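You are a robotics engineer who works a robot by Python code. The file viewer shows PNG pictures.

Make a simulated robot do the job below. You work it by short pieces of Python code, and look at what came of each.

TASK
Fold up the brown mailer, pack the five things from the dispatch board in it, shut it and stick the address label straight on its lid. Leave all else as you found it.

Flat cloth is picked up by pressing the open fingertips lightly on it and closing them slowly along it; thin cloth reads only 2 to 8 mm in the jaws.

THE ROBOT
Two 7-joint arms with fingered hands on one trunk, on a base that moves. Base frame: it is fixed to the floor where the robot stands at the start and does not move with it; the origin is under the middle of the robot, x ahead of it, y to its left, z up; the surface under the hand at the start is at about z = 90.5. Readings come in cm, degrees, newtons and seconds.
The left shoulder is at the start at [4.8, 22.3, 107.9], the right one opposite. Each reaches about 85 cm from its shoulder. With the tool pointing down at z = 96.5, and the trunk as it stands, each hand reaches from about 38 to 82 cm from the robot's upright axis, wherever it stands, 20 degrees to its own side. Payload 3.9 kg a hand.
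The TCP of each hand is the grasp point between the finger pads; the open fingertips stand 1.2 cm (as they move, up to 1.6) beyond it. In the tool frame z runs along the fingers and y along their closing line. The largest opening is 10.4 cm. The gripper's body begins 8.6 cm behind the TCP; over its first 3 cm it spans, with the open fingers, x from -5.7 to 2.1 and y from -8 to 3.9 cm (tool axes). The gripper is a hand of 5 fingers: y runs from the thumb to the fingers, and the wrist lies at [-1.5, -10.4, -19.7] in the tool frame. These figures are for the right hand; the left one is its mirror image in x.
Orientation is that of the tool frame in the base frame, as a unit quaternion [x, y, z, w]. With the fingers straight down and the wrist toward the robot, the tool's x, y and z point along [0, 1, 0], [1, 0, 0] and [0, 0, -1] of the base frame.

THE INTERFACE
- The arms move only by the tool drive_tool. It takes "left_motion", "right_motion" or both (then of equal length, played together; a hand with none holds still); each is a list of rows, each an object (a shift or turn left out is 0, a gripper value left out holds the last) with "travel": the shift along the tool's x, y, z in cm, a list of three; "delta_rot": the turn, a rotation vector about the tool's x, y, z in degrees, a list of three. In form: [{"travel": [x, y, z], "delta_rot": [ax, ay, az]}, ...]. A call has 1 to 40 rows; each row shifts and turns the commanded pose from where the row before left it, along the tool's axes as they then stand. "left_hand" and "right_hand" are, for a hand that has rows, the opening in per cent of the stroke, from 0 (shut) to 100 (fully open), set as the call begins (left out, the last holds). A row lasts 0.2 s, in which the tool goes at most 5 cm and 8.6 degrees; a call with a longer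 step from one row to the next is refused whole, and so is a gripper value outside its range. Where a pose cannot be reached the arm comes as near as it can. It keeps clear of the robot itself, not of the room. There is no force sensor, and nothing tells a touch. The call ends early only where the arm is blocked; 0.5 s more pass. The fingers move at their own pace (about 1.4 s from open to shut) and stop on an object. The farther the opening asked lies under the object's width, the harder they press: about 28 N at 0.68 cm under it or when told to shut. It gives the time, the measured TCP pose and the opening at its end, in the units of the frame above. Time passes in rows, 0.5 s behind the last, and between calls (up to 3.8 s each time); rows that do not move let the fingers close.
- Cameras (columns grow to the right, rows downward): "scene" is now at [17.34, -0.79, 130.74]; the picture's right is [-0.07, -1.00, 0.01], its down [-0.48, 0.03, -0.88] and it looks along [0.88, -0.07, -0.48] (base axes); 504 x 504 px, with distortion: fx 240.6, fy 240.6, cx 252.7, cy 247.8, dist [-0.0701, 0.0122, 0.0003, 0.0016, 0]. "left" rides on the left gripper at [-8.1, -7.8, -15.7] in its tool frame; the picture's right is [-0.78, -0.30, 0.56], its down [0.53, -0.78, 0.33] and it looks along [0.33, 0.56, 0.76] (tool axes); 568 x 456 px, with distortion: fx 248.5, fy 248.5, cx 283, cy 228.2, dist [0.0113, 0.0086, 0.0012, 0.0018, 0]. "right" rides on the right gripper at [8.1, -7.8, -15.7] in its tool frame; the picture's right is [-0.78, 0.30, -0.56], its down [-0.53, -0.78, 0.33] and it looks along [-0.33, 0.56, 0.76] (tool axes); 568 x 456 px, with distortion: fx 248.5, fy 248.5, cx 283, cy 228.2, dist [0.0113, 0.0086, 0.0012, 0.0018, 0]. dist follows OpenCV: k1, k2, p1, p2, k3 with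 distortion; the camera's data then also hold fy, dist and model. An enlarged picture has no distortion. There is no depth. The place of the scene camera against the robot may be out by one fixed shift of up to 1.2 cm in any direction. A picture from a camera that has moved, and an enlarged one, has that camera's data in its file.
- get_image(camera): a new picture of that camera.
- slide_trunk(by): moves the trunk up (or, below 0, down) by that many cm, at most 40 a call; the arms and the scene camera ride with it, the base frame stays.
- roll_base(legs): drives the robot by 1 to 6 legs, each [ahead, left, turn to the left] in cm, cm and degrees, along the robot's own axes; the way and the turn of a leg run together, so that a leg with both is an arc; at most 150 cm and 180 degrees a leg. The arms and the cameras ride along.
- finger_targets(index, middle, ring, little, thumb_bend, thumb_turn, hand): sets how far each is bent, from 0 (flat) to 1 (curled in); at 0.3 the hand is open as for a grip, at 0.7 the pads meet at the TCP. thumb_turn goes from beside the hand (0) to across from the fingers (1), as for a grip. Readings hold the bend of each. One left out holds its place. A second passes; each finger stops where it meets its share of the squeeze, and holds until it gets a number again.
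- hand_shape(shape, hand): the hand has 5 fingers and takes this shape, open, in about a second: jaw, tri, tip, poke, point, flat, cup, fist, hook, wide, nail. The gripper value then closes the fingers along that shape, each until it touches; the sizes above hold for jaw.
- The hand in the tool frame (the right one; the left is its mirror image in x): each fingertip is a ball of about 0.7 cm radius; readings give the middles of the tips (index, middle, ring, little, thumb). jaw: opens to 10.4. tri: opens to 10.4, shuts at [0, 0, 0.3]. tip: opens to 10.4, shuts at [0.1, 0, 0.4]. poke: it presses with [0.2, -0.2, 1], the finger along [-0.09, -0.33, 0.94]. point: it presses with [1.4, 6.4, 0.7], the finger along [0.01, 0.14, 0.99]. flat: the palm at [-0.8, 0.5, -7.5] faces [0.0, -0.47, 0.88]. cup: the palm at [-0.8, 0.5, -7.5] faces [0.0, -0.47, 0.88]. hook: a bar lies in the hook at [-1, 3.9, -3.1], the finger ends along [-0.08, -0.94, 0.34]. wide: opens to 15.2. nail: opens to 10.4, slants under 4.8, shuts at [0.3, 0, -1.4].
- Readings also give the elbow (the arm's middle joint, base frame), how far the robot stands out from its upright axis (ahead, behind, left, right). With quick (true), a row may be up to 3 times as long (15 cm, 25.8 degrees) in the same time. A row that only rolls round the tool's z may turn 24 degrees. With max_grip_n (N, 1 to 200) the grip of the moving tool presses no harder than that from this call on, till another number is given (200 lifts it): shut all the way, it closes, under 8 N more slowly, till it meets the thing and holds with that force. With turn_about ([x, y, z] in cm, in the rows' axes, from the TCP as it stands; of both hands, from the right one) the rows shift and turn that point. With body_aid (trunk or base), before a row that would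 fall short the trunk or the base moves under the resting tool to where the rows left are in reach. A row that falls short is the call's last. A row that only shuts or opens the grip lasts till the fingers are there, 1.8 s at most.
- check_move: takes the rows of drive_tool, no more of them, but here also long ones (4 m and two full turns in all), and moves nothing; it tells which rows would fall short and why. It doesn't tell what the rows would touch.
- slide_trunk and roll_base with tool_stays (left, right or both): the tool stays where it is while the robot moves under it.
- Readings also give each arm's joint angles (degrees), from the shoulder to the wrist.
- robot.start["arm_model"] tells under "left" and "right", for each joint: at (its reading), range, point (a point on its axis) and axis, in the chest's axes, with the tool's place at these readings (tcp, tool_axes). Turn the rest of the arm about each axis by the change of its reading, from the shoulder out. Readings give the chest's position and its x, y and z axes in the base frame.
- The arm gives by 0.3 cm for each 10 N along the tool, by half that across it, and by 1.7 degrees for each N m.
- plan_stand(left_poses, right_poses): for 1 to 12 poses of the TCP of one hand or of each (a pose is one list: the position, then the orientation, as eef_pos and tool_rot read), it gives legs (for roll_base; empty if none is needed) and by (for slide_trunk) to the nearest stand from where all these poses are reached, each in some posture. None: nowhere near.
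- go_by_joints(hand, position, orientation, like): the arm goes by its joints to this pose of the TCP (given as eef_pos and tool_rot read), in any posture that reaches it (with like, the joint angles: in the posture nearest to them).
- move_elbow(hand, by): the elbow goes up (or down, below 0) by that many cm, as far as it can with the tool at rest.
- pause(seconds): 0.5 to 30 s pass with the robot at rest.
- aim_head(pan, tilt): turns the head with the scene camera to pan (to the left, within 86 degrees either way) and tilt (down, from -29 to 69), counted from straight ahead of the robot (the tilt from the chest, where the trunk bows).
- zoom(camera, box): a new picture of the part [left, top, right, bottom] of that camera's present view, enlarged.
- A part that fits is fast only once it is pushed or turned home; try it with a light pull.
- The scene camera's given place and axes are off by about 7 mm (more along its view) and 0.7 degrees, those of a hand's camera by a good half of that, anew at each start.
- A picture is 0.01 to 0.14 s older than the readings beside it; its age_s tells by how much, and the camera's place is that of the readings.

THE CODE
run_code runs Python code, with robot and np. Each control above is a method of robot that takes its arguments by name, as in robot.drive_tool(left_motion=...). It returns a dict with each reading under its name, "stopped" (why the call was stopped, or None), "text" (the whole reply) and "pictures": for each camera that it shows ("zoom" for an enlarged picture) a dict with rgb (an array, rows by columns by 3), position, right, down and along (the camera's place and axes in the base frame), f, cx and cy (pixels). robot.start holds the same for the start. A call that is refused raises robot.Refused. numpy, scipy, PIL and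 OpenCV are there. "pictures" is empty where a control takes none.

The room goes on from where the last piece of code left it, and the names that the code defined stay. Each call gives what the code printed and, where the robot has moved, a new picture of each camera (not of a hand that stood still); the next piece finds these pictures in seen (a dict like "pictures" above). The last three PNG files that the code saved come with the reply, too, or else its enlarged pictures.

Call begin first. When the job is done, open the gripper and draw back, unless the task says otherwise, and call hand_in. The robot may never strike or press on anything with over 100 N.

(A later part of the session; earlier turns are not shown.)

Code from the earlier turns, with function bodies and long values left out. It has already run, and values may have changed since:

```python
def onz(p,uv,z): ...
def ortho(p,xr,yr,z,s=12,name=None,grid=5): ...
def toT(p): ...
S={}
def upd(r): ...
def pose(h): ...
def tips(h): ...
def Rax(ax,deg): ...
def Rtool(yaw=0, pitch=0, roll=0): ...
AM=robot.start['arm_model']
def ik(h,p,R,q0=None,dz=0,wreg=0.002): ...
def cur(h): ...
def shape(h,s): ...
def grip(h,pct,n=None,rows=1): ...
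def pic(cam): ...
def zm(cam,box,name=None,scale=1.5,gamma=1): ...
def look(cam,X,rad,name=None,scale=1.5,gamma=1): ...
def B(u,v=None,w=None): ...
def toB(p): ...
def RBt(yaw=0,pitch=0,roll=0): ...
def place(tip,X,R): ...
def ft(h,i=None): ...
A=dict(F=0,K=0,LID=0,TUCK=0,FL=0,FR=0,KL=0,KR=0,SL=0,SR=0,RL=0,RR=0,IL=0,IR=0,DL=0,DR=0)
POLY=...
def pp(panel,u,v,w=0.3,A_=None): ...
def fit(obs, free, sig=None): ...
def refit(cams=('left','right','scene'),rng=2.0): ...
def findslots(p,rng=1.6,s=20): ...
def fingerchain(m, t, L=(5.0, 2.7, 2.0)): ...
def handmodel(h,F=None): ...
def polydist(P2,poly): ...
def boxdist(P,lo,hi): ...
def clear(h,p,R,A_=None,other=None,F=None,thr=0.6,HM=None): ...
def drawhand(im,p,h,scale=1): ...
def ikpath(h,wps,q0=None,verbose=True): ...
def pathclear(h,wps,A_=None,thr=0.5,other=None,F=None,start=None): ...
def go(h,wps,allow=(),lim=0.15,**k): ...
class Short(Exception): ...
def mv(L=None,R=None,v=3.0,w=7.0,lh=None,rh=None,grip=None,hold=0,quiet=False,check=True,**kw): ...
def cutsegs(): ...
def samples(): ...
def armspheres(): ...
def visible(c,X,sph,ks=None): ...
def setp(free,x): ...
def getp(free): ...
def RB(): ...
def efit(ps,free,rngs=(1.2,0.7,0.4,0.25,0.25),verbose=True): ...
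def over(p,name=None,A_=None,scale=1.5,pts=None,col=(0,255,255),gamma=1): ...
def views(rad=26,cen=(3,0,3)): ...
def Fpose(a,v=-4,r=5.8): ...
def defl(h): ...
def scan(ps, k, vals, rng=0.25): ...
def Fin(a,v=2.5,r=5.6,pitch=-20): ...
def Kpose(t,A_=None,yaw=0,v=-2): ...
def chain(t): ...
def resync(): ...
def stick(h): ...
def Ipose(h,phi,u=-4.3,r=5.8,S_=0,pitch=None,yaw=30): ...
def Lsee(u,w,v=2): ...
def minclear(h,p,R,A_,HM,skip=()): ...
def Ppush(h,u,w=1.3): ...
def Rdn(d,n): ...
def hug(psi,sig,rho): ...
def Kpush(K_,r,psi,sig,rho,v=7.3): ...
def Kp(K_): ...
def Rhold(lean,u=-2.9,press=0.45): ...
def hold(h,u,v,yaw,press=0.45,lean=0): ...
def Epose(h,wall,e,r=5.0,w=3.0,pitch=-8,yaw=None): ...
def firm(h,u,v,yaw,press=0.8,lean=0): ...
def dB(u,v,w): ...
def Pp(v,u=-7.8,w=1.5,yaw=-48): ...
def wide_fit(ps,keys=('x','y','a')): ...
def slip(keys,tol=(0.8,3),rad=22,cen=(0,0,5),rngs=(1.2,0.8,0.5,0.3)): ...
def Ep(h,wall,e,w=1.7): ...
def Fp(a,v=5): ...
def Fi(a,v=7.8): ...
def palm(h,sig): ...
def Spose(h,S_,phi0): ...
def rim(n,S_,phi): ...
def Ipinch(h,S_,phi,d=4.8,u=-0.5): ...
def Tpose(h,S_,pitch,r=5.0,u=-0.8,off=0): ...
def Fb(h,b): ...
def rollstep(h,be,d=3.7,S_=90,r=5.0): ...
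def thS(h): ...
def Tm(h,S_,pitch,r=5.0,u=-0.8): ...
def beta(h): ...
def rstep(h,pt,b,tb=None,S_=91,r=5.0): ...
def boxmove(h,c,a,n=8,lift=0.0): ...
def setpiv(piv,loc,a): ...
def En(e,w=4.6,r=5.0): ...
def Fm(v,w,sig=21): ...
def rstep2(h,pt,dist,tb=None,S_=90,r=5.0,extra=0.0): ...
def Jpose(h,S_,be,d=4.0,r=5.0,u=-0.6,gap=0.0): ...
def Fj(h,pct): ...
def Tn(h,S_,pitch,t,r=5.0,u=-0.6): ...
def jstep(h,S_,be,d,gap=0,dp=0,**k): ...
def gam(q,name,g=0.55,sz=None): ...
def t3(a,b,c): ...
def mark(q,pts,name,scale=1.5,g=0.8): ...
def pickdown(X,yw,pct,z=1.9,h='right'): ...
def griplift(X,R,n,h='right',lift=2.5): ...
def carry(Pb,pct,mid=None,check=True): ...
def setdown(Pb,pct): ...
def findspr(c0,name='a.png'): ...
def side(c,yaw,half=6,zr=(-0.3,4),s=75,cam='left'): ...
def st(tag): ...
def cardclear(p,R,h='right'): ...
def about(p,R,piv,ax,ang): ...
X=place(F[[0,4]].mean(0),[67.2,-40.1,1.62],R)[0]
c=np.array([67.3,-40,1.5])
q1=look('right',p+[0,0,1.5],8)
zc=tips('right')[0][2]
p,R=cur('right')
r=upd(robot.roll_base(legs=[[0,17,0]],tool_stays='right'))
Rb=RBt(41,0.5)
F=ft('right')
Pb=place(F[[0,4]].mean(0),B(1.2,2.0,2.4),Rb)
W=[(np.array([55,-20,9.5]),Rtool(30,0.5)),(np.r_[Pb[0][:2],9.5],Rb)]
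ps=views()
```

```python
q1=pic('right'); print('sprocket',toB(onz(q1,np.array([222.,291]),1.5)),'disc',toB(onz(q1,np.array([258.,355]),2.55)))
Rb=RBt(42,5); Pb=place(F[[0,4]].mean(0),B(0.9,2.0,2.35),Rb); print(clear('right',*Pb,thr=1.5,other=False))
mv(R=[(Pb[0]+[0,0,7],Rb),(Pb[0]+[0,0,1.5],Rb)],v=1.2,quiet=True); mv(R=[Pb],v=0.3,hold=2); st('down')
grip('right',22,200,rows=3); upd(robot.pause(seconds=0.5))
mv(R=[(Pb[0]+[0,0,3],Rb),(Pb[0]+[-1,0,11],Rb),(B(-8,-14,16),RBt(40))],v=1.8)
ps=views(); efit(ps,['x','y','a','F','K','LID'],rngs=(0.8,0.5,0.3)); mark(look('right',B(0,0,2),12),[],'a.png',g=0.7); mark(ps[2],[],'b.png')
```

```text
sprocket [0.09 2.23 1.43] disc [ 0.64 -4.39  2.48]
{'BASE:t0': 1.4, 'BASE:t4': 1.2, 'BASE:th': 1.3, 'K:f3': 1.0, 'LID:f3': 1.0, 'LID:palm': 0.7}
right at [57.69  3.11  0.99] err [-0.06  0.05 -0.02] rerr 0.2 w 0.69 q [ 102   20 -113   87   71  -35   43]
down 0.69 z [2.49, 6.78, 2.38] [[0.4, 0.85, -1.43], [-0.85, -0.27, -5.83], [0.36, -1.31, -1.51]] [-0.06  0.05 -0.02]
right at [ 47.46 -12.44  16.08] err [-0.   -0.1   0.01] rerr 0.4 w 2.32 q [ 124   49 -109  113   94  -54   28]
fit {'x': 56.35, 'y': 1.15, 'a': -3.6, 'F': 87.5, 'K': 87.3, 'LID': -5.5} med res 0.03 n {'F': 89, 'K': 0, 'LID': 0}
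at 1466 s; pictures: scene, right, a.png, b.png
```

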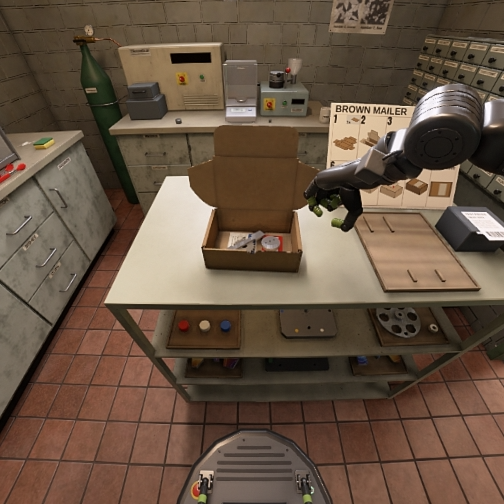

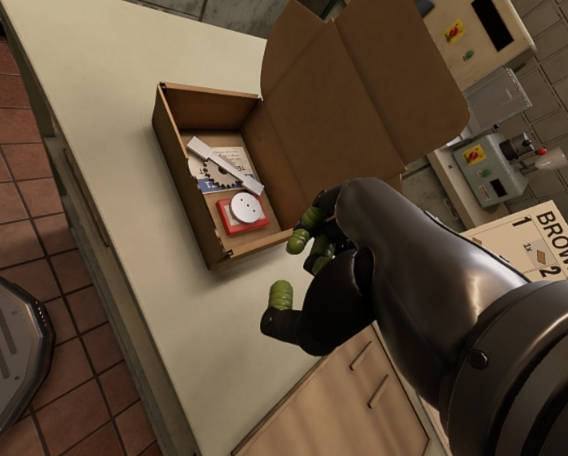

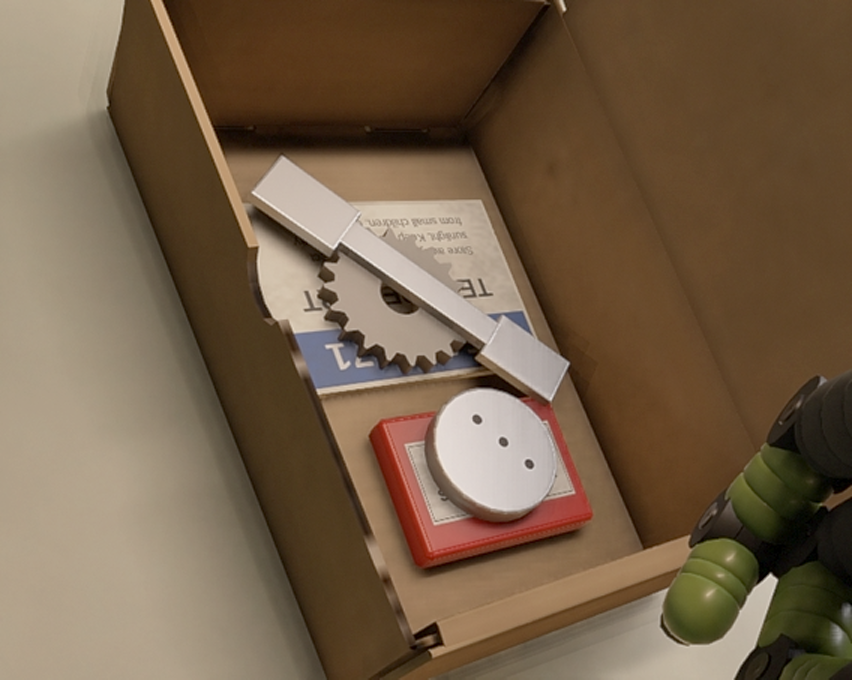

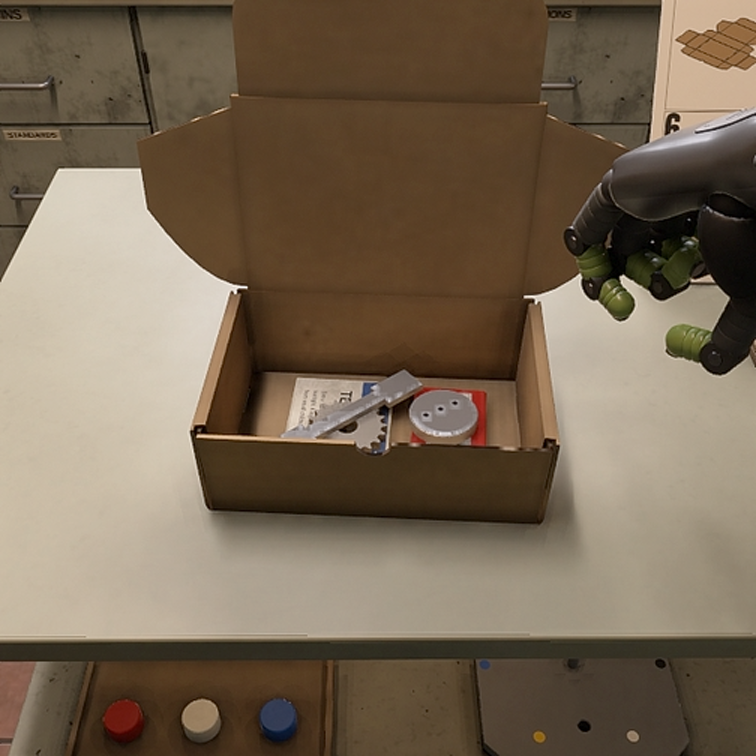

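```python
print({k:np.round(POLY[k],2).tolist() for k in('LID','TUCK','DL')})
def RL_(A_=None):  # lid axes in T: s (along lid), v, n (outer normal)
    o=pp('LID',20,0,0.15,A_); s_=pp('LID',21,0,0.15,A_)-o; n_=pp('LID',20,0,-0.85,A_)-o; return s_,np.cross(s_,n_),n_
def Hpinch(h,lid,tuck=0,d=2.0,v=0):
    A_={'LID':lid,'TUCK':tuck}; return (pp('TUCK',27.75+d,v,0.15,A_),RBt(0,A['K']+lid+tuck-90))
def Dpush(h,ang,lid,d=4.8,s_=8.3,yaw=0,tilt=5,F=None):
    s=1 if h=='left' else -1; n='DL' if s>0 else 'DR'; A_={n:ang,'LID':lid}
    X=pp(n,14.25+s_,s*(9.7+d),-0.72,A_); z=Rax([0,0,1],s*yaw)@np.array([0,-s*np.cos(np.radians(tilt)),-np.sin(np.radians(tilt))]); y=Rax([0,0,1],s*yaw)@np.array([1.,0,0])
    R=RB()@Rax([0,1,0],90-A['K']-lid)@np.stack([np.cross(y,z),y,z],1); return place((Fj(h,100) if F is None else F)[1],X,R),A_
mv(R=[(B(-12,-14,30),RBt(10))],quiet=True); shape('right','jaw'); grip('right',45); grip('left',100); upd(robot.pause(seconds=1.5))
Ph=Hpinch('right',A['LID'],d=2.2,v=1); print(toB(Ph[0]),clear('right',*Ph,thr=1.5)); ikpath('right',[(Ph[0]+[0,0,7],Ph[1]),Ph,Hpinch('right',-11,d=2.2,v=1)])
for a_ in [-10,0,30,60,93]:
    P,A_=Dpush('left',a_,-11,yaw=a_*0.25); print(a_,toB(P[0]).round(1),clear('left',*P,A_,other=Ph,thr=0.8))
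ikpath('left',[Dpush('left',a_,-11,yaw=a_*0.25)[0] for a_ in [-10,0,30,60,93]]); print(S['trunk travel left (down, up)'])
```

```text
{'LID': [[14.25, -9.7], [27.75, -9.7], [27.75, 9.7], [14.25, 9.7]], 'TUCK': [[27.75, -9.2], [32.6, -9.2], [33.7, -8.7], [34.25, -7.5], [34.25, 7.5], [33.7, 8.7], [32.6, 9.2], [27.75, 9.2]], 'DL': [[14.6, 9.7], [14.8, 11.2], [15.9, 12.9], [17.7, 14.5], [20.2, 16.0], [24.7, 16.0], [26.8, 9.7]]}
[ 9.53  1.   22.98] {}
right ik worst 1.9 qmin [ 112.  -16. -106.    7.  100.  -85.   26.] qmax [ 119.   -9. -104.   26.  103.  -79.   37.]
-10 [ 5.4 14.9 17.6] {'DL:f0': -0.2, 'DL:f1': 0.3, 'DL:f2': 0.6, 'DL:t0': -0.3, 'DL:t1': -0.0, 'DL:t2': 0.0, 'DL:t3': 0.5}
0 [ 4.6 14.8 17.8] {'DL:f0': 0.0, 'DL:f1': 0.5, 'DL:f2': 0.8, 'DL:t0': -0.2, 'DL:t1': -0.0, 'DL:t2': 0.1, 'DL:t3': 0.6}
30 [ 2.2 13.9 18.4] {'DL:f0': 0.7, 'DL:t0': -0.2, 'DL:t1': 0.0, 'DL:t2': 0.3}
60 [ 0.3 11.7 18.8] {'DL:t0': -0.2, 'DL:t1': 0.0, 'DL:t2': 0.5}
93 [-0.6  8.3 19.1] {'DL:t0': -0.1, 'DL:t1': 0.1, 'DL:t2': 0.6}
left ik worst 0.0 qmin [ 62.  47. -76.  73.  41. -42.  32.] qmax [ 79.  58. -55. 116. 137. -21. 129.]
[-27.1, 12.0]
at 1477 s; pictures: scene, right, left
```

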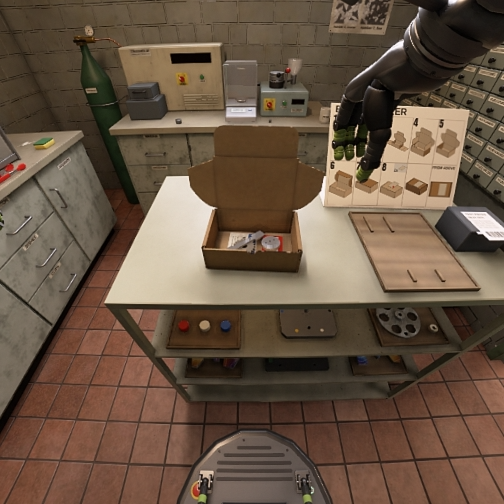

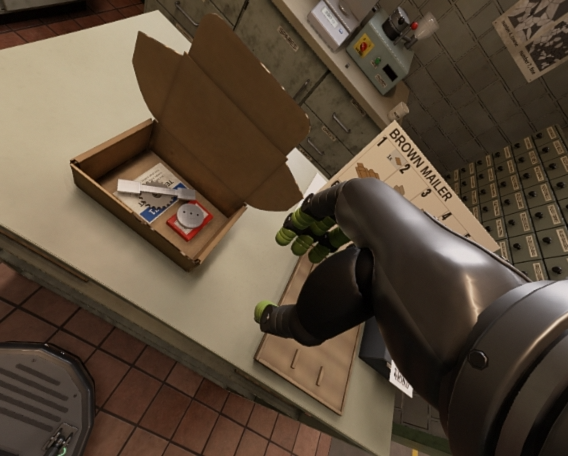

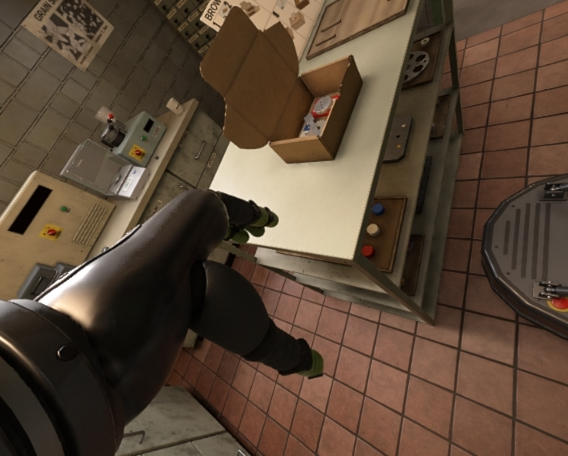

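```python
import inspect
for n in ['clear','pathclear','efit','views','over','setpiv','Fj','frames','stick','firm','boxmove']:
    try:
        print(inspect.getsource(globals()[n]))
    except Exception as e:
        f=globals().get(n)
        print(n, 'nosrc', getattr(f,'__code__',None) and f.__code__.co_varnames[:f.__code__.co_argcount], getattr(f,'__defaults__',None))
p=pic('scene'); over(p,'a.png')
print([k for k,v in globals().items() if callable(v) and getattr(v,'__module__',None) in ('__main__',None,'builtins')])
```

```text
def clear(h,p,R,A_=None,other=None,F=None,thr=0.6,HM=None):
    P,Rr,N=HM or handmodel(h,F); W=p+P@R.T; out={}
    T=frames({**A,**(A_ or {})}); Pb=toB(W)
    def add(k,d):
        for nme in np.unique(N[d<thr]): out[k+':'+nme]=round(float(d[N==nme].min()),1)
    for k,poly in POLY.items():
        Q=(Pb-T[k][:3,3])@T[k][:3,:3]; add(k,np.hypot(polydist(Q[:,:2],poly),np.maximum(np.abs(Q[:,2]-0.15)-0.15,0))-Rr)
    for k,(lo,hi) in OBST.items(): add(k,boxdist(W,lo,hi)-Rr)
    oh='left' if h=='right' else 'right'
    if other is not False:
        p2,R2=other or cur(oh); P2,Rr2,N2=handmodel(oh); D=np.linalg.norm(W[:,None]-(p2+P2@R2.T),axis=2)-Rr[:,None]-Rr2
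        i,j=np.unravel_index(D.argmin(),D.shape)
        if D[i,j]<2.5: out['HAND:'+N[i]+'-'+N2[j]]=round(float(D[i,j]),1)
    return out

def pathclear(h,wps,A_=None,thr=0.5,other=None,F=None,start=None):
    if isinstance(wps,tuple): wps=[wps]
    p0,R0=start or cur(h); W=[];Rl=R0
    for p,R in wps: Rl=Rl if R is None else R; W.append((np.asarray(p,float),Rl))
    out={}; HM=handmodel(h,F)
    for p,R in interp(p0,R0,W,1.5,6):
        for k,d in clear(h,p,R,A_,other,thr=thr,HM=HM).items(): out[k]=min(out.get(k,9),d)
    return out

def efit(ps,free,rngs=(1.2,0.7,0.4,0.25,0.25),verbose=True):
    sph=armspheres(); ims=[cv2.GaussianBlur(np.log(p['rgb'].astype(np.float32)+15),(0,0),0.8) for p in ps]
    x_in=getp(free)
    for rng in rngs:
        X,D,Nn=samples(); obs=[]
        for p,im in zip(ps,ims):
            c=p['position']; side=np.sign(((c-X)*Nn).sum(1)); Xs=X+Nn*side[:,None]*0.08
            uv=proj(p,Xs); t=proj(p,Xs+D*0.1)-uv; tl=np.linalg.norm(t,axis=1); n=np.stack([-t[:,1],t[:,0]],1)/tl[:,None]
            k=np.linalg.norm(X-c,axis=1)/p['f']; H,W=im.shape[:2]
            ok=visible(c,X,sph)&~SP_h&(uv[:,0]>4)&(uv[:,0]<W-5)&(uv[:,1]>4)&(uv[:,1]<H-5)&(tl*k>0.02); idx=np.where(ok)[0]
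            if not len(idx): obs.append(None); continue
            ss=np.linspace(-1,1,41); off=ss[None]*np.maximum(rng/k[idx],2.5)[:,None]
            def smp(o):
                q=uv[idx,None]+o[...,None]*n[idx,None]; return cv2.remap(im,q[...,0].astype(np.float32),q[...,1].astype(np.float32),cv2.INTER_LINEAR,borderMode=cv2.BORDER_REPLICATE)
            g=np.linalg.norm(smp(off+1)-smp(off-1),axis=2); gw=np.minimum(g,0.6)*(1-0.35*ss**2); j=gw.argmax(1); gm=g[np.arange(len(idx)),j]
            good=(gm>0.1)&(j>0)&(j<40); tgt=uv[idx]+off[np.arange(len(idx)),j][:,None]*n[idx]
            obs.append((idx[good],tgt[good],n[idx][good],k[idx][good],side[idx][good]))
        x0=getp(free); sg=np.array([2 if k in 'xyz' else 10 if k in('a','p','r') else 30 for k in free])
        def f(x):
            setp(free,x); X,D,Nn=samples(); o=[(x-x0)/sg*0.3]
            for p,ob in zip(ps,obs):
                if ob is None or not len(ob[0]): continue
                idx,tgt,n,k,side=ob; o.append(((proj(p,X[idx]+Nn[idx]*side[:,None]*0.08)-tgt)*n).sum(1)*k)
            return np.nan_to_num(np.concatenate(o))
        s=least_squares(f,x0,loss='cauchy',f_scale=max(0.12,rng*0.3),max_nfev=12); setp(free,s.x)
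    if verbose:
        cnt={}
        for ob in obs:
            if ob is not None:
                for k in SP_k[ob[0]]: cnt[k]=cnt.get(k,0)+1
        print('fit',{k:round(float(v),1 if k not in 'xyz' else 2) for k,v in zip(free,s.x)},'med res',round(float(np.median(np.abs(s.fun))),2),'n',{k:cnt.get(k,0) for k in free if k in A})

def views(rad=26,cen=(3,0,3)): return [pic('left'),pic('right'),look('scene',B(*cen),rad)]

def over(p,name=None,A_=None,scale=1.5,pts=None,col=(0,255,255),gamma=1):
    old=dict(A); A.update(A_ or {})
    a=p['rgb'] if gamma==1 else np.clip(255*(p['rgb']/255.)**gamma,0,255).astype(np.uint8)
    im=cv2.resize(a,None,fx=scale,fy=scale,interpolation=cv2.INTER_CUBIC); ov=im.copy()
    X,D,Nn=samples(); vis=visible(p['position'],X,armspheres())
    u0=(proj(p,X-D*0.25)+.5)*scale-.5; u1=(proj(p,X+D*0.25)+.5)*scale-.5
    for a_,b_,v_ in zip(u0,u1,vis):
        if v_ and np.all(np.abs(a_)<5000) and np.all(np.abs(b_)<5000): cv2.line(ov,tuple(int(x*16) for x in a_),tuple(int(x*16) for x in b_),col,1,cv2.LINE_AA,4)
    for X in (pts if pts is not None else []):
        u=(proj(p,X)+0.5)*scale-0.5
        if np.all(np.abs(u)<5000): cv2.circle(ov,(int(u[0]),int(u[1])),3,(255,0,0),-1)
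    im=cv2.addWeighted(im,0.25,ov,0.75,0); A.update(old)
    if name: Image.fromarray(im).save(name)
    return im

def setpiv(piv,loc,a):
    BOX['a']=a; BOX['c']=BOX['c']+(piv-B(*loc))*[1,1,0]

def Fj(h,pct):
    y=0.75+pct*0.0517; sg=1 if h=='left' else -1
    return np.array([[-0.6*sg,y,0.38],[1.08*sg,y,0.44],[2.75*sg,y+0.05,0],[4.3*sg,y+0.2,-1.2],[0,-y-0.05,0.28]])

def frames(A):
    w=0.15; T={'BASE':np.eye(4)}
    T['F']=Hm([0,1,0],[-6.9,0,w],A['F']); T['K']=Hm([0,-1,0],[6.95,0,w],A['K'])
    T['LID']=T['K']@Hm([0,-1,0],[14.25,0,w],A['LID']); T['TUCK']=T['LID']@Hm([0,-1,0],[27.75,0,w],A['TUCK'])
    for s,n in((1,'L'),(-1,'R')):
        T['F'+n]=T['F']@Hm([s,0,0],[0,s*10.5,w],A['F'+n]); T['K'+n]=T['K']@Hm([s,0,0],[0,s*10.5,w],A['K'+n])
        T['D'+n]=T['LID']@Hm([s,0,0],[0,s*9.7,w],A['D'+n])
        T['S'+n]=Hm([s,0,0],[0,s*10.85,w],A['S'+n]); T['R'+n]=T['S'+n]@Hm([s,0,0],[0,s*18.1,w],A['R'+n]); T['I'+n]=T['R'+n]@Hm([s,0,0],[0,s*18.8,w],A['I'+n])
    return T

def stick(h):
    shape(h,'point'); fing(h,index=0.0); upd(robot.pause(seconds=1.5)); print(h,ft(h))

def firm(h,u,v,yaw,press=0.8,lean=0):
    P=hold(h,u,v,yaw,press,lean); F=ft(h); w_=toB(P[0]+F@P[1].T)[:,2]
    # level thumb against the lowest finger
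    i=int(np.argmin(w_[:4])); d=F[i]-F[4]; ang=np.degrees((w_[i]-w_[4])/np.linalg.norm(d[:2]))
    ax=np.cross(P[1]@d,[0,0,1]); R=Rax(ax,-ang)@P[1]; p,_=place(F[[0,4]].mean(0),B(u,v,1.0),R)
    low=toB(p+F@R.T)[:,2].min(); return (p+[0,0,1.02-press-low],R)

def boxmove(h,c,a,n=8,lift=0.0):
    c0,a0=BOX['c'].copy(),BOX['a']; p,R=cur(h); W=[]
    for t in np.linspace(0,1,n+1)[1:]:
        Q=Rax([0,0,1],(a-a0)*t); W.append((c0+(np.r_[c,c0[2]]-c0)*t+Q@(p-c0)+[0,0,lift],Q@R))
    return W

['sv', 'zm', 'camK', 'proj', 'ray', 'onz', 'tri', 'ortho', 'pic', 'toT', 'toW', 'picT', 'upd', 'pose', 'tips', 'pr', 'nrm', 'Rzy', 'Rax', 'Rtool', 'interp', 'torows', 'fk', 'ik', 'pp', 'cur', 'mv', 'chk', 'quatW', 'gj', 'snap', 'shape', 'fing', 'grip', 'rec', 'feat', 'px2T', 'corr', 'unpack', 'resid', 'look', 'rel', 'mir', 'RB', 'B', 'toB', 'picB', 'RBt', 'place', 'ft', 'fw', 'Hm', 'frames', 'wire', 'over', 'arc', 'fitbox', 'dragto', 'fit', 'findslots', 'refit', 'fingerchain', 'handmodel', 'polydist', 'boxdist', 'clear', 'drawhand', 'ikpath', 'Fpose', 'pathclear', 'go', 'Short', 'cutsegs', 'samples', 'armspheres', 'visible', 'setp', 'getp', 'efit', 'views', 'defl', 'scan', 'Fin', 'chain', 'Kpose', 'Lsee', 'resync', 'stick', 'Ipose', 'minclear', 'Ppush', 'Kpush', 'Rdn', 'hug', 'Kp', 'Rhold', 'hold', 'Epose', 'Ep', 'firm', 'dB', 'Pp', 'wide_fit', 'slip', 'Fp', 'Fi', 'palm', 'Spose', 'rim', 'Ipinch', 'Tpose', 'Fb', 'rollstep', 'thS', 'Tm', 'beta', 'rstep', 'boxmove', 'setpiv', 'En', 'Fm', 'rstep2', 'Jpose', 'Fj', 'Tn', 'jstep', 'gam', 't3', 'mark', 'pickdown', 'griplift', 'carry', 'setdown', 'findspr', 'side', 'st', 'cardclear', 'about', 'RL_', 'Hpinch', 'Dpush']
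at 1479 s; pictures: a.png
```

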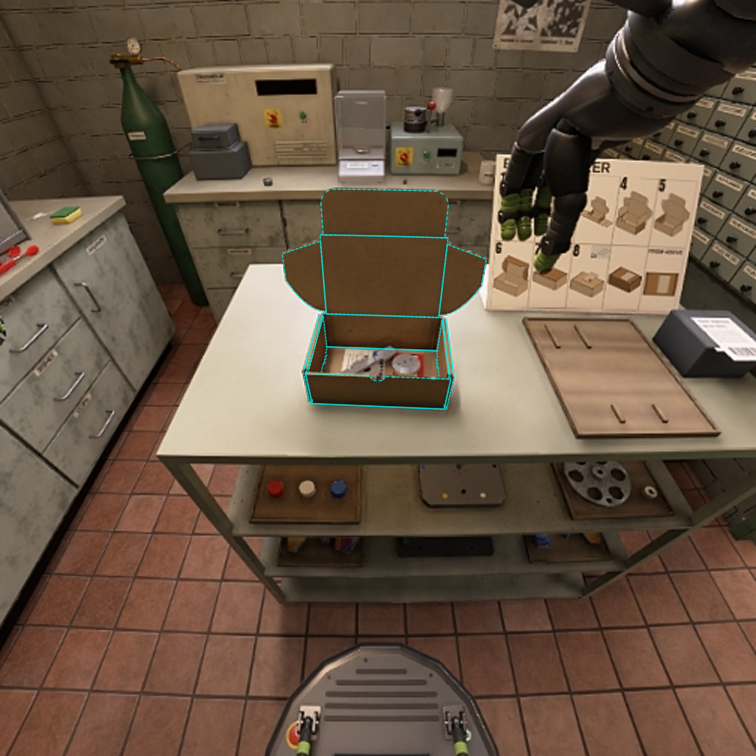

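```python
print(S['text'] if 'text' in S else '', {k:S[k] for k in S if 'base' in k or 'chest' in k or 'stand' in k})
print(pose('right'),pose('left'))
mv(R=(B(-16,-24,34),None))
p=zm('scene',[325,150,470,212],'a.png',scale=2)
```

```text
{'stands out': [49.4, 38.4, 61.0, 49.4], 'chest position': [15.39, 47.3, 115.67], 'chest axes': [[0.9594, -0.2771, -0.0534], [0.2774, 0.9608, -0.0013], [0.0517, -0.0136, 0.9986]]}
(array([ 43.63, -12.11,  29.77]), array([[-0.11,  0.99, -0.  ],
       [ 0.99,  0.11, -0.  ],
       [-0.  , -0.  , -1.  ]])) (array([34.21, 42.65, 24.05]), array([[ 0.77,  0.64,  0.05],
       [ 0.64, -0.77, -0.07],
       [-0.  ,  0.09, -1.  ]]))
right at [ 38.68 -21.81  34.28] err [-0.19 -0.02  0.21] rerr 0.3 w 4.65 q [ 152   57 -102  112  106  -88   48]
at 1482 s; pictures: scene, right, a.png
```

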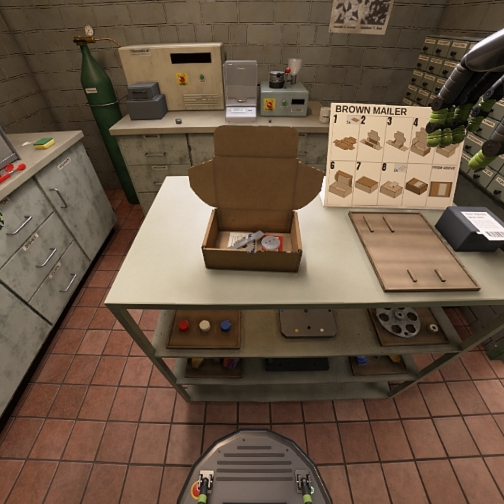

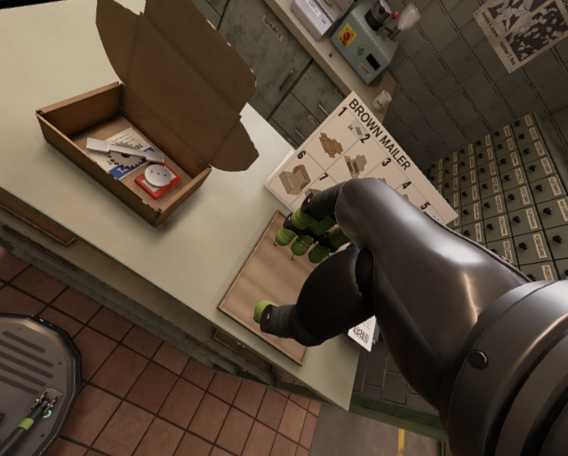

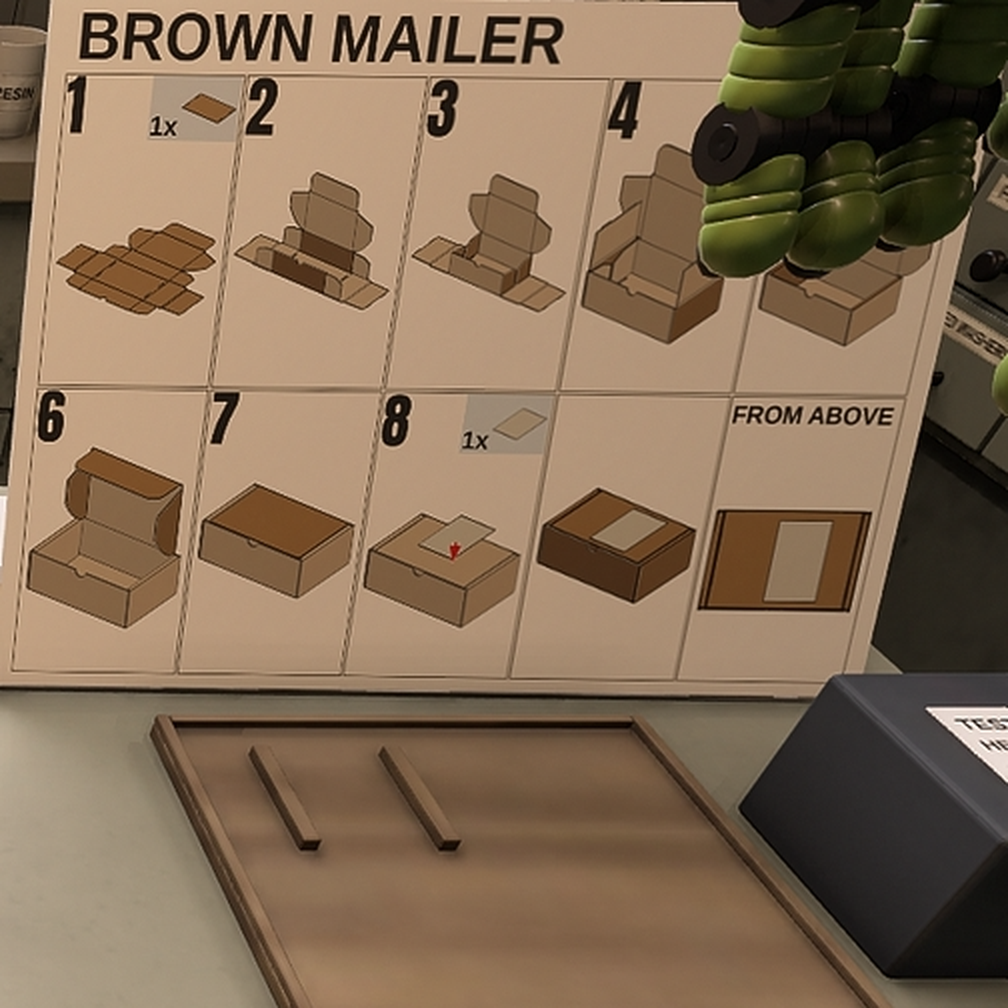

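```python
def ikS(h,wps,dx=0,dy=0,dz=0,q0=None,tag=''):
    q=np.array(S[h+'_joint angles'] if q0 is None else q0,float); E=[];Q=[]
    for p,R in wps:
        q,e=ik(h,np.asarray(p,float)-[dx,dy,dz],R,q); E.append(e);Q.append(q)
    Q=np.array(Q); print(tag,h,'worst',round(max(E),2),'q0',Q[0].round(),'q1',Q[-1].round()); return Q
print(AM['right']['range'],AM['left']['range'])
print(S['left_joint angles'],S['right_joint angles'])
def Hp2(h,lid,d=2.2,v=0,roll=0):
    p,R=Hpinch(h,lid,0,d,v); return p,R
for dx,dz in((0,0),(4,0),(4,8),(0,8)):
    print(dx,dz)
    ikS('right',[Hpinch('right',l,d=2.2,v=1) for l in(-5.5,-11)],dx,0,dz)
    ikS('left',[Hpinch('left',l,d=2.2,v=-1) for l in(-5.5,-11)],dx,0,dz)
    ikS('left',[Dpush('left',a,-11,yaw=a*0.25)[0] for a in(-10,20,50,70,93)],dx,0,dz)
    ikS('right',[Dpush('right',a,-11,yaw=a*0.25)[0] for a in(-10,20,50,70,93)],dx,0,dz)
```

```text
[[-66.0, 170.0], [-23.0, 147.0], [-147.0, 147.0], [2.0, 144.0], [-164.0, 164.0], [-115.0, 115.0], [-172.0, 172.0]] [[-66.0, 170.0], [-23.0, 147.0], [-147.0, 147.0], [2.0, 144.0], [-164.0, 164.0], [-115.0, 115.0], [-172.0, 172.0]]
[77.1, 97.2, -41.8, 104.4, 125.9, -85.9, -32.5] [151.8, 57.2, -102.4, 112.0, 105.8, -87.9, 47.8]
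0 0
 right worst 1.92 q0 [ 116.   -9. -107.   26.  101.  -79.   37.] q1 [ 112.  -16. -107.    7.  104.  -83.   26.]
 left worst 1.98 q0 [110.  -8. -82.  26.  78. -83.  31.] q1 [111. -16. -81.   7.  80. -83.  21.]
 left worst 0.0 q0 [ 72.  47. -63.  73. 137. -42.  32.] q1 [ 66.  52. -59. 116.  41. -39. 132.]
 right worst 1.46 q0 [ 79.  54. -78.  84. 146. -27.  32.] q1 [ 132.   39. -146.  119.  163.   35.   51.]
4 0
 right worst 0.0 q0 [ 121.    1. -108.   50.  100.  -77.   51.] q1 [ 117.   -7. -106.   30.  104.  -83.   38.]
 left worst 0.0 q0 [108.   2. -78.  50.  74. -89.  44.] q1 [109.  -7. -77.  28.  76. -90.  32.]
 left worst 0.0 q0 [ 71.  54. -65.  85. 139. -36.  35.] q1 [ 60.  55. -54. 125.  37. -43. 136.]
 right worst 2.12 q0 [ 80.  61. -81.  95. 147. -22.  33.] q1 [ 133.   44. -146.  128.  163.   40.   47.]
4 8
 right worst 0.0 q0 [ 116.    4. -111.   59.   95.  -70.   58.] q1 [ 112.   -1. -108.   44.  100.  -75.   48.]
 left worst 0.0 q0 [ 99.   5. -77.  60.  66. -86.  50.] q1 [100.  -1. -76.  43.  69. -87.  40.]
 left worst 0.01 q0 [ 61.  51. -63.  81. 143. -35.  21.] q1 [ 34.  45. -36. 122.  32. -41. 120.]
 right worst 0.0 q0 [ 63.  57. -70.  91. 148. -23.  21.] q1 [ 116.   46. -138.  126.  163.   47.   37.]
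0 8
 right worst 0.38 q0 [ 112.   -3. -110.   41.   97.  -70.   47.] q1 [ 105.  -17. -107.    7.  101.  -78.   27.]
 left worst 0.44 q0 [101.  -1. -81.  42.  70. -80.  40.] q1 [103. -17. -78.   7.  74. -79.  21.]
 left worst 0.0 q0 [ 63.  44. -60.  69. 141. -42.  21.] q1 [ 105.   50. -123.  113.  163.   27.   28.]
 right worst 0.0 q0 [ 65.  51. -70.  80. 147. -28.  21.] q1 [ 114.   43. -136.  118.  163.   41.   39.]
at 1482 s; pictures: none, as the robot has not moved
```

```python
r=upd(robot.slide_trunk(by=8)); r=upd(robot.roll_base(legs=[[4,0,0]])); print(r['text'][:600])
resync()
ps=views(22,(3,0,8)); efit(ps,['x','y','a','K','LID','TUCK','DL','DR'])
over(ps[2],'a.png')
print(pose('left')[0],pose('right')[0])
```

```text
clock: 1487.4
left_eef_pos: [63.71, 76.68, 122.46]
left_tool_rot: [0.977, 0.21, 0.008, 0.044]
left_width: 9.78
left_shape: jaw
left_bend: [0.3, 0.3, 0.3, 0.3, 0.35, 0.97]
left_fingertips: [[-0.62, 5.75, 0.37], [1.17, 5.91, 0.38], [2.78, 6.04, 0.02], [4.32, 5.65, -1.88], [-0.02, -5.86, 0.06]]
left_joint angles: [59.5, 96.8, -29.5, 102.9, 126.2, -83.6, -33.9]
left_elbow: [35.57, 98.51, 126.84]
right_eef_pos: [51.1, 13.21, 132.44]
right_tool_rot: [0.76, 0.65, -0.002, 0.0]
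right_width: 4.66
right_shape: jaw
right_bend: [0.52, 0.52, 0.52, 0.52, 0.52, 1.0]
right_fingertips: [[0.64, 2.94, 0.38], [-1.
fit {'x': 56.29, 'y': 1.16, 'a': -3.7, 'K': 86.4, 'LID': -4.4, 'TUCK': -0.4, 'DL': 0.6, 'DR': 0.2} med res 0.01 n {'K': 0, 'LID': 0, 'TUCK': 111, 'DL': 78, 'DR': 78}
[38.13 42.76 32.07] [ 42.91 -21.96  41.92]
at 1489 s; pictures: scene, right, left, a.png
```

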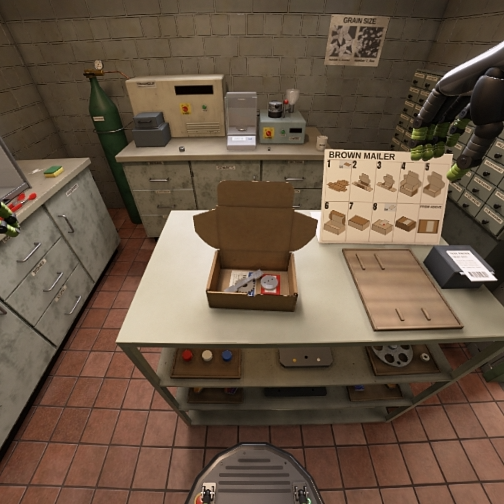

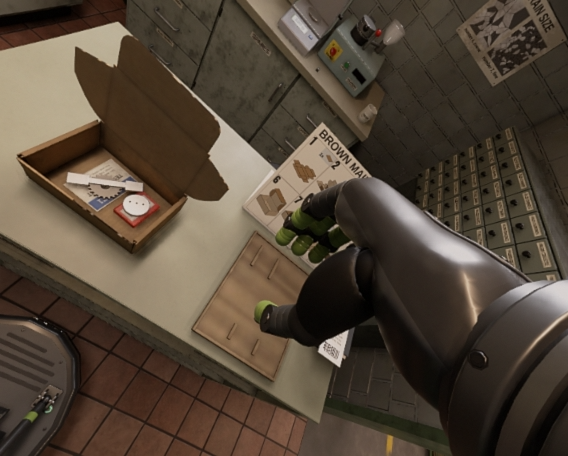

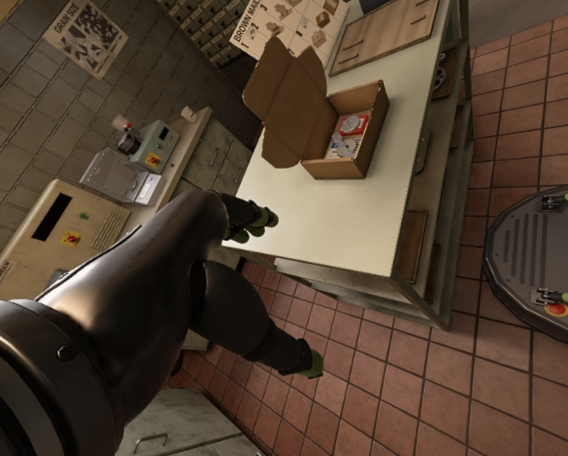

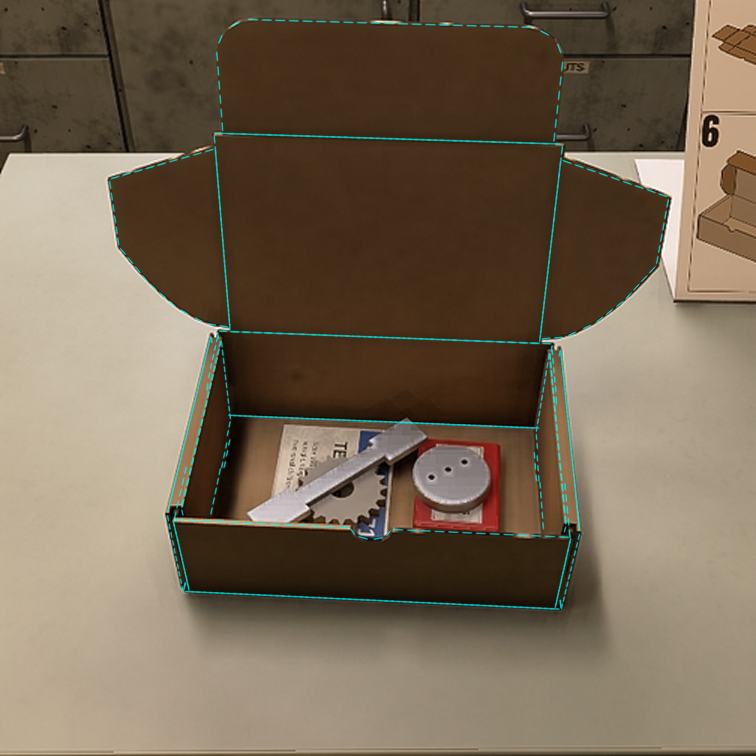

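```python
A.update(K=86.8,LID=-4.8,TUCK=0,DL=0,DR=0)
P=Hpinch('right',A['LID'],0,2.2,1); up=-P[1][:,2]
go('right',[(P[0]+up*10+dB(-6,-5,0),P[1]),(P[0]+up*7,P[1])],v=4)
go('right',[P],v=2)
PL,A_=Dpush('left',-22,-11,yaw=-3)
print(toB(PL[0]),toB(PL[0]+Fj('left',100)@PL[1].T))
W=[(PL[0]+dB(0,12,3),PL[1]),PL]
print(pathclear('left',W,A_={'LID':-11}),pathclear('left',W))
for a in(-22,0,20,40,60,80,93):
    PL,A_=Dpush('left',a,-11,yaw=a*0.25); print(a,clear('left',*PL,A_))
```

```text
right at [66.84  1.6  30.14] err [-0.01  0.13  0.15] rerr 0.2 w 4.66 q [106  -1 -81  43  74 -87  46]
right at [65.92  1.56 23.15] err [0.05 0.03 0.09] rerr 0.2 w 4.66 q [ 99   4 -84  56  70 -83  55]
[ 6.48 14.48 17.37] [[12.33 13.74 16.47]
 [11.92 13.82 14.85]
 [11.6  14.41 13.25]
 [11.46 15.73 11.8 ]
 [ 0.68 14.51 18.81]]
{} {}
-22 {'DL:f0': -0.4, 'DL:f1': 0.1, 'DL:f2': 0.3, 'DL:t0': -0.5, 'DL:t1': -0.1, 'DL:t2': -0.2, 'DL:t3': 0.4}
0 {'DL:f0': 0.0, 'DL:f1': 0.5, 'DL:t0': -0.2, 'DL:t1': -0.0, 'DL:t2': 0.1}
20 {'DL:f0': 0.5, 'DL:t0': -0.2, 'DL:t1': 0.0, 'DL:t2': 0.3}
40 {'DL:t0': -0.2, 'DL:t1': 0.0, 'DL:t2': 0.4}
60 {'DL:t0': -0.2, 'DL:t1': 0.0, 'DL:t2': 0.5}
80 {'DL:t0': -0.2, 'DL:t1': 0.1, 'DL:t2': 0.6}
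93 {'DL:t0': -0.1, 'DL:t1': 0.1, 'DL:t2': 0.6}
at 1496 s; pictures: scene, right
```

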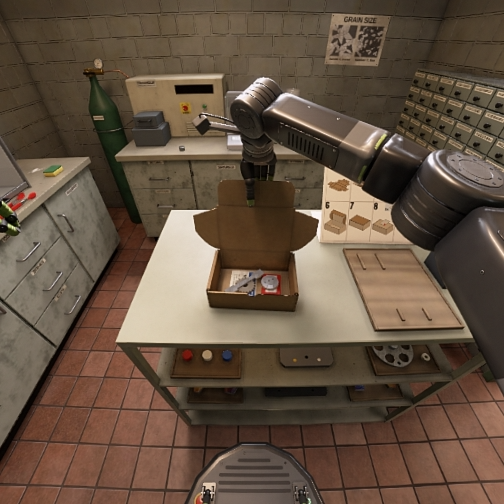

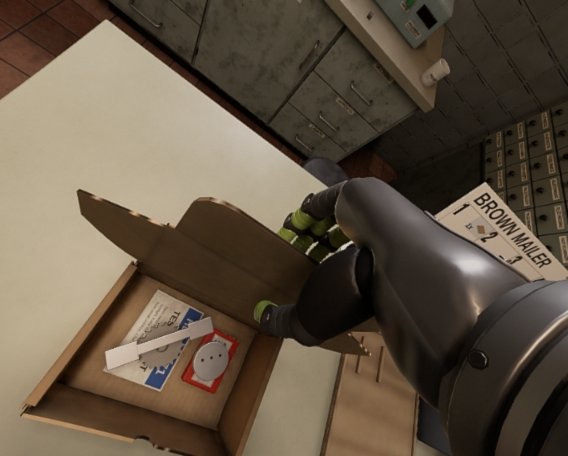

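```python
grip('right',0,12,rows=3); st('pinch')
LD=-9
mv(R=[Hpinch('right',l,0,2.2,1) for l in(-7,LD)],v=1,w=3); A['LID']=LD
PL,A_=Dpush('left',-18,LD,yaw=0)
go('left',[(PL[0]+dB(0,12,3),PL[1])],v=4,w=8)
go('left',[PL],v=2.5)
ps=views(20,(4,2,10)); efit(ps,['x','y','a','LID','TUCK','DL','DR']); over(ps[2],'a.png')
```

```text
pinch 0.01 z [22.66, 22.79, 22.97] [[0.47, 0.34, 0.42], [-1.11, 0.42, 0.27], [0.04, -0.86, 0.28]] [0.02 0.05 0.06]
right at [67.04  1.42 22.85] err [ 0.04 -0.04 -0.  ] rerr 0.3 w 0.01 q [ 99   0 -83  44  73 -84  47]
left at [63.82 27.1  20.37] err [ 0.01  0.04 -0.1 ] rerr 0.3 w 9.78 q [ 50  49 -36  67 130 -58  24]
left at [62.89 15.18 17.5 ] err [-0.14  0.09  0.03] rerr 0.3 w 9.78 q [ 47  45 -44  80 123 -40  32]
fit {'x': 56.15, 'y': 1.15, 'a': -4.0, 'LID': -9.7, 'TUCK': 0.2, 'DL': 0.1, 'DR': -0.2} med res 0.05 n {'LID': 0, 'TUCK': 70, 'DL': 67, 'DR': 78}
at 1507 s; pictures: scene, right, left, a.png
```

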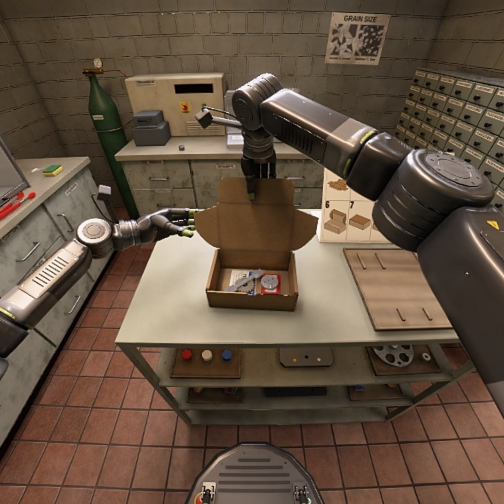

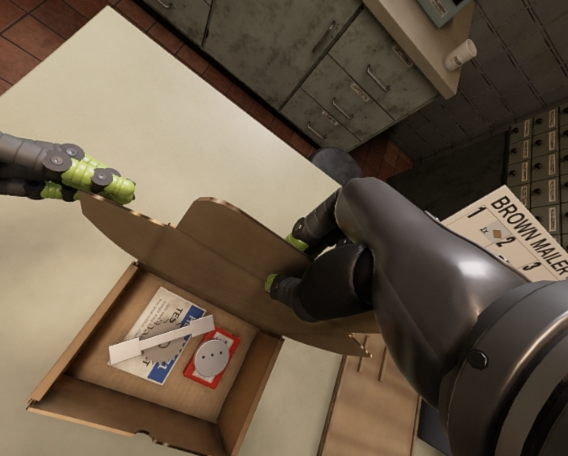

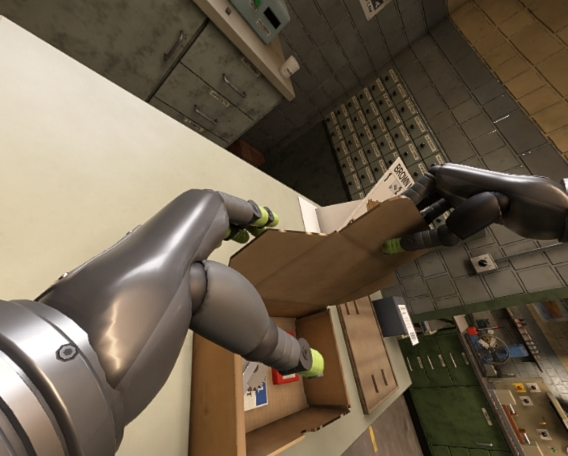

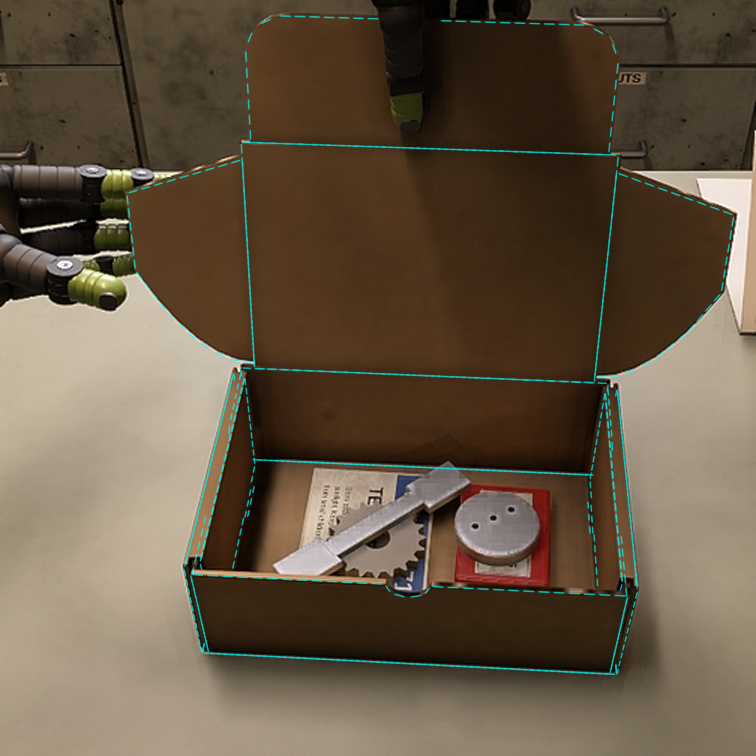

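```python
LD=A['LID']
def Dp(h,a,ld): return Dpush(h,a,ld,d=5.0-0.72*np.radians(max(a,0)*0.75),yaw=max(a,0)*0.25)[0]
mv(L=[Dp('left',a,LD) for a in(-10,-3,5,12,20,28,36,44,50)],v=0.8,w=4)
A['DL']=50
ps=views(20,(4,2,10)); efit(ps,['x','y','a','LID','TUCK','DL','DR']); over(ps[2],'a.png'); print(ft('left').round(2).tolist())
```

```text
left at [58.22 13.64 18.59] err [ 0.29  0.25 -0.05] rerr 0.2 w 9.58 q [ 57  60 -67 107  81 -11  87]
fit {'x': 56.22, 'y': 1.14, 'a': -3.8, 'LID': -9.2, 'TUCK': -0.2, 'DL': 40.9, 'DR': 0.4} med res 0.04 n {'LID': 0, 'TUCK': 78, 'DL': 72, 'DR': 78}
[[-0.59, 5.9, 0.33], [1.05, 5.98, 0.38], [2.78, 6.04, 0.02], [4.32, 5.65, -1.88], [-0.02, -5.86, 0.06]]
at 1512 s; pictures: scene, left, a.png
```

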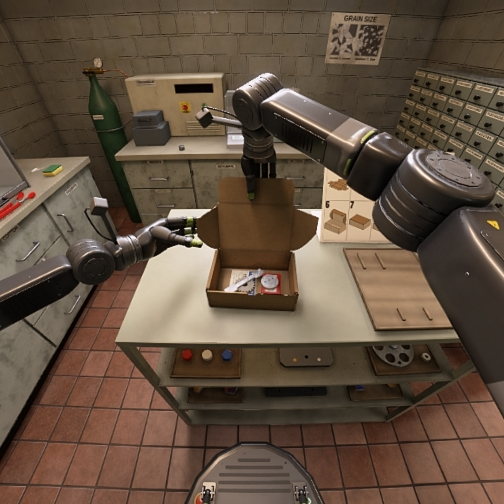

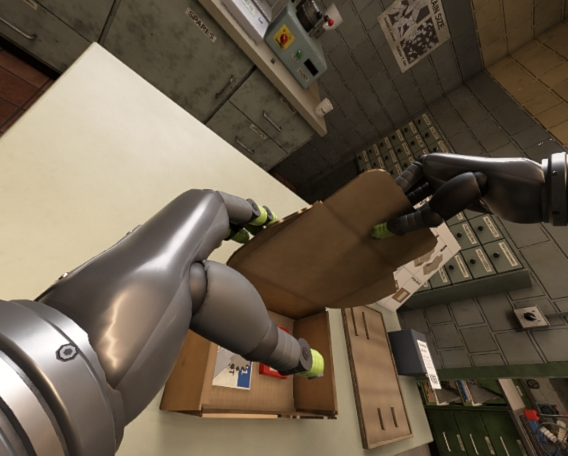

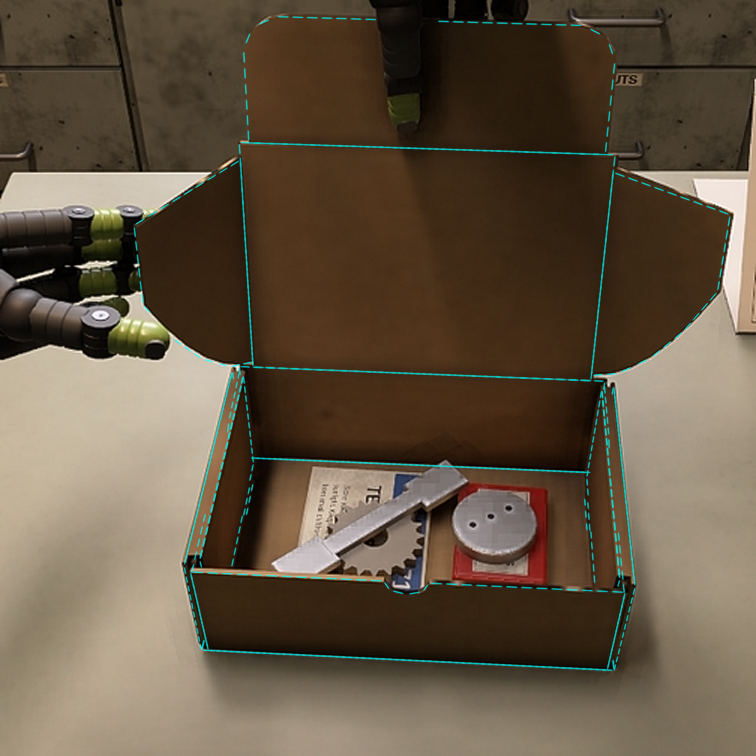

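```python
mv(L=[Dp('left',a,LD) for a in(58,66,74,82,90)],v=0.8,w=4)
A['DL']=82
ps=views(20,(4,2,10)); efit(ps,['x','y','a','LID','TUCK','DL','DR']); over(ps[2],'a.png'); print(ft('left').round(2).tolist(),defl('left'),defl('right'))
over(ps[1],'b.png')
```

```text
left at [56.81  9.72 18.76] err [ 0.06 -0.03 -0.1 ] rerr 0.2 w 9.67 q [ 40  51 -48 118  30 -33 128]
fit {'x': 56.21, 'y': 1.13, 'a': -3.7, 'LID': -9.6, 'TUCK': 0.1, 'DL': 88.3, 'DR': 1.0} med res 0.05 n {'LID': 0, 'TUCK': 76, 'DL': 44, 'DR': 77}
[[-0.57, 4.72, 0.66], [1.16, 5.89, 0.44], [2.78, 6.04, 0.02], [4.32, 5.65, -1.88], [-0.02, -5.86, 0.06]] (array([-0. , -0.2,  0.1]), array([ 0.06, -0.03, -0.1 ])) (array([0.2, 0.1, 0.4]), array([0.21, 0.07, 0.18]))
at 1515 s; pictures: scene, left, a.png, b.png
```

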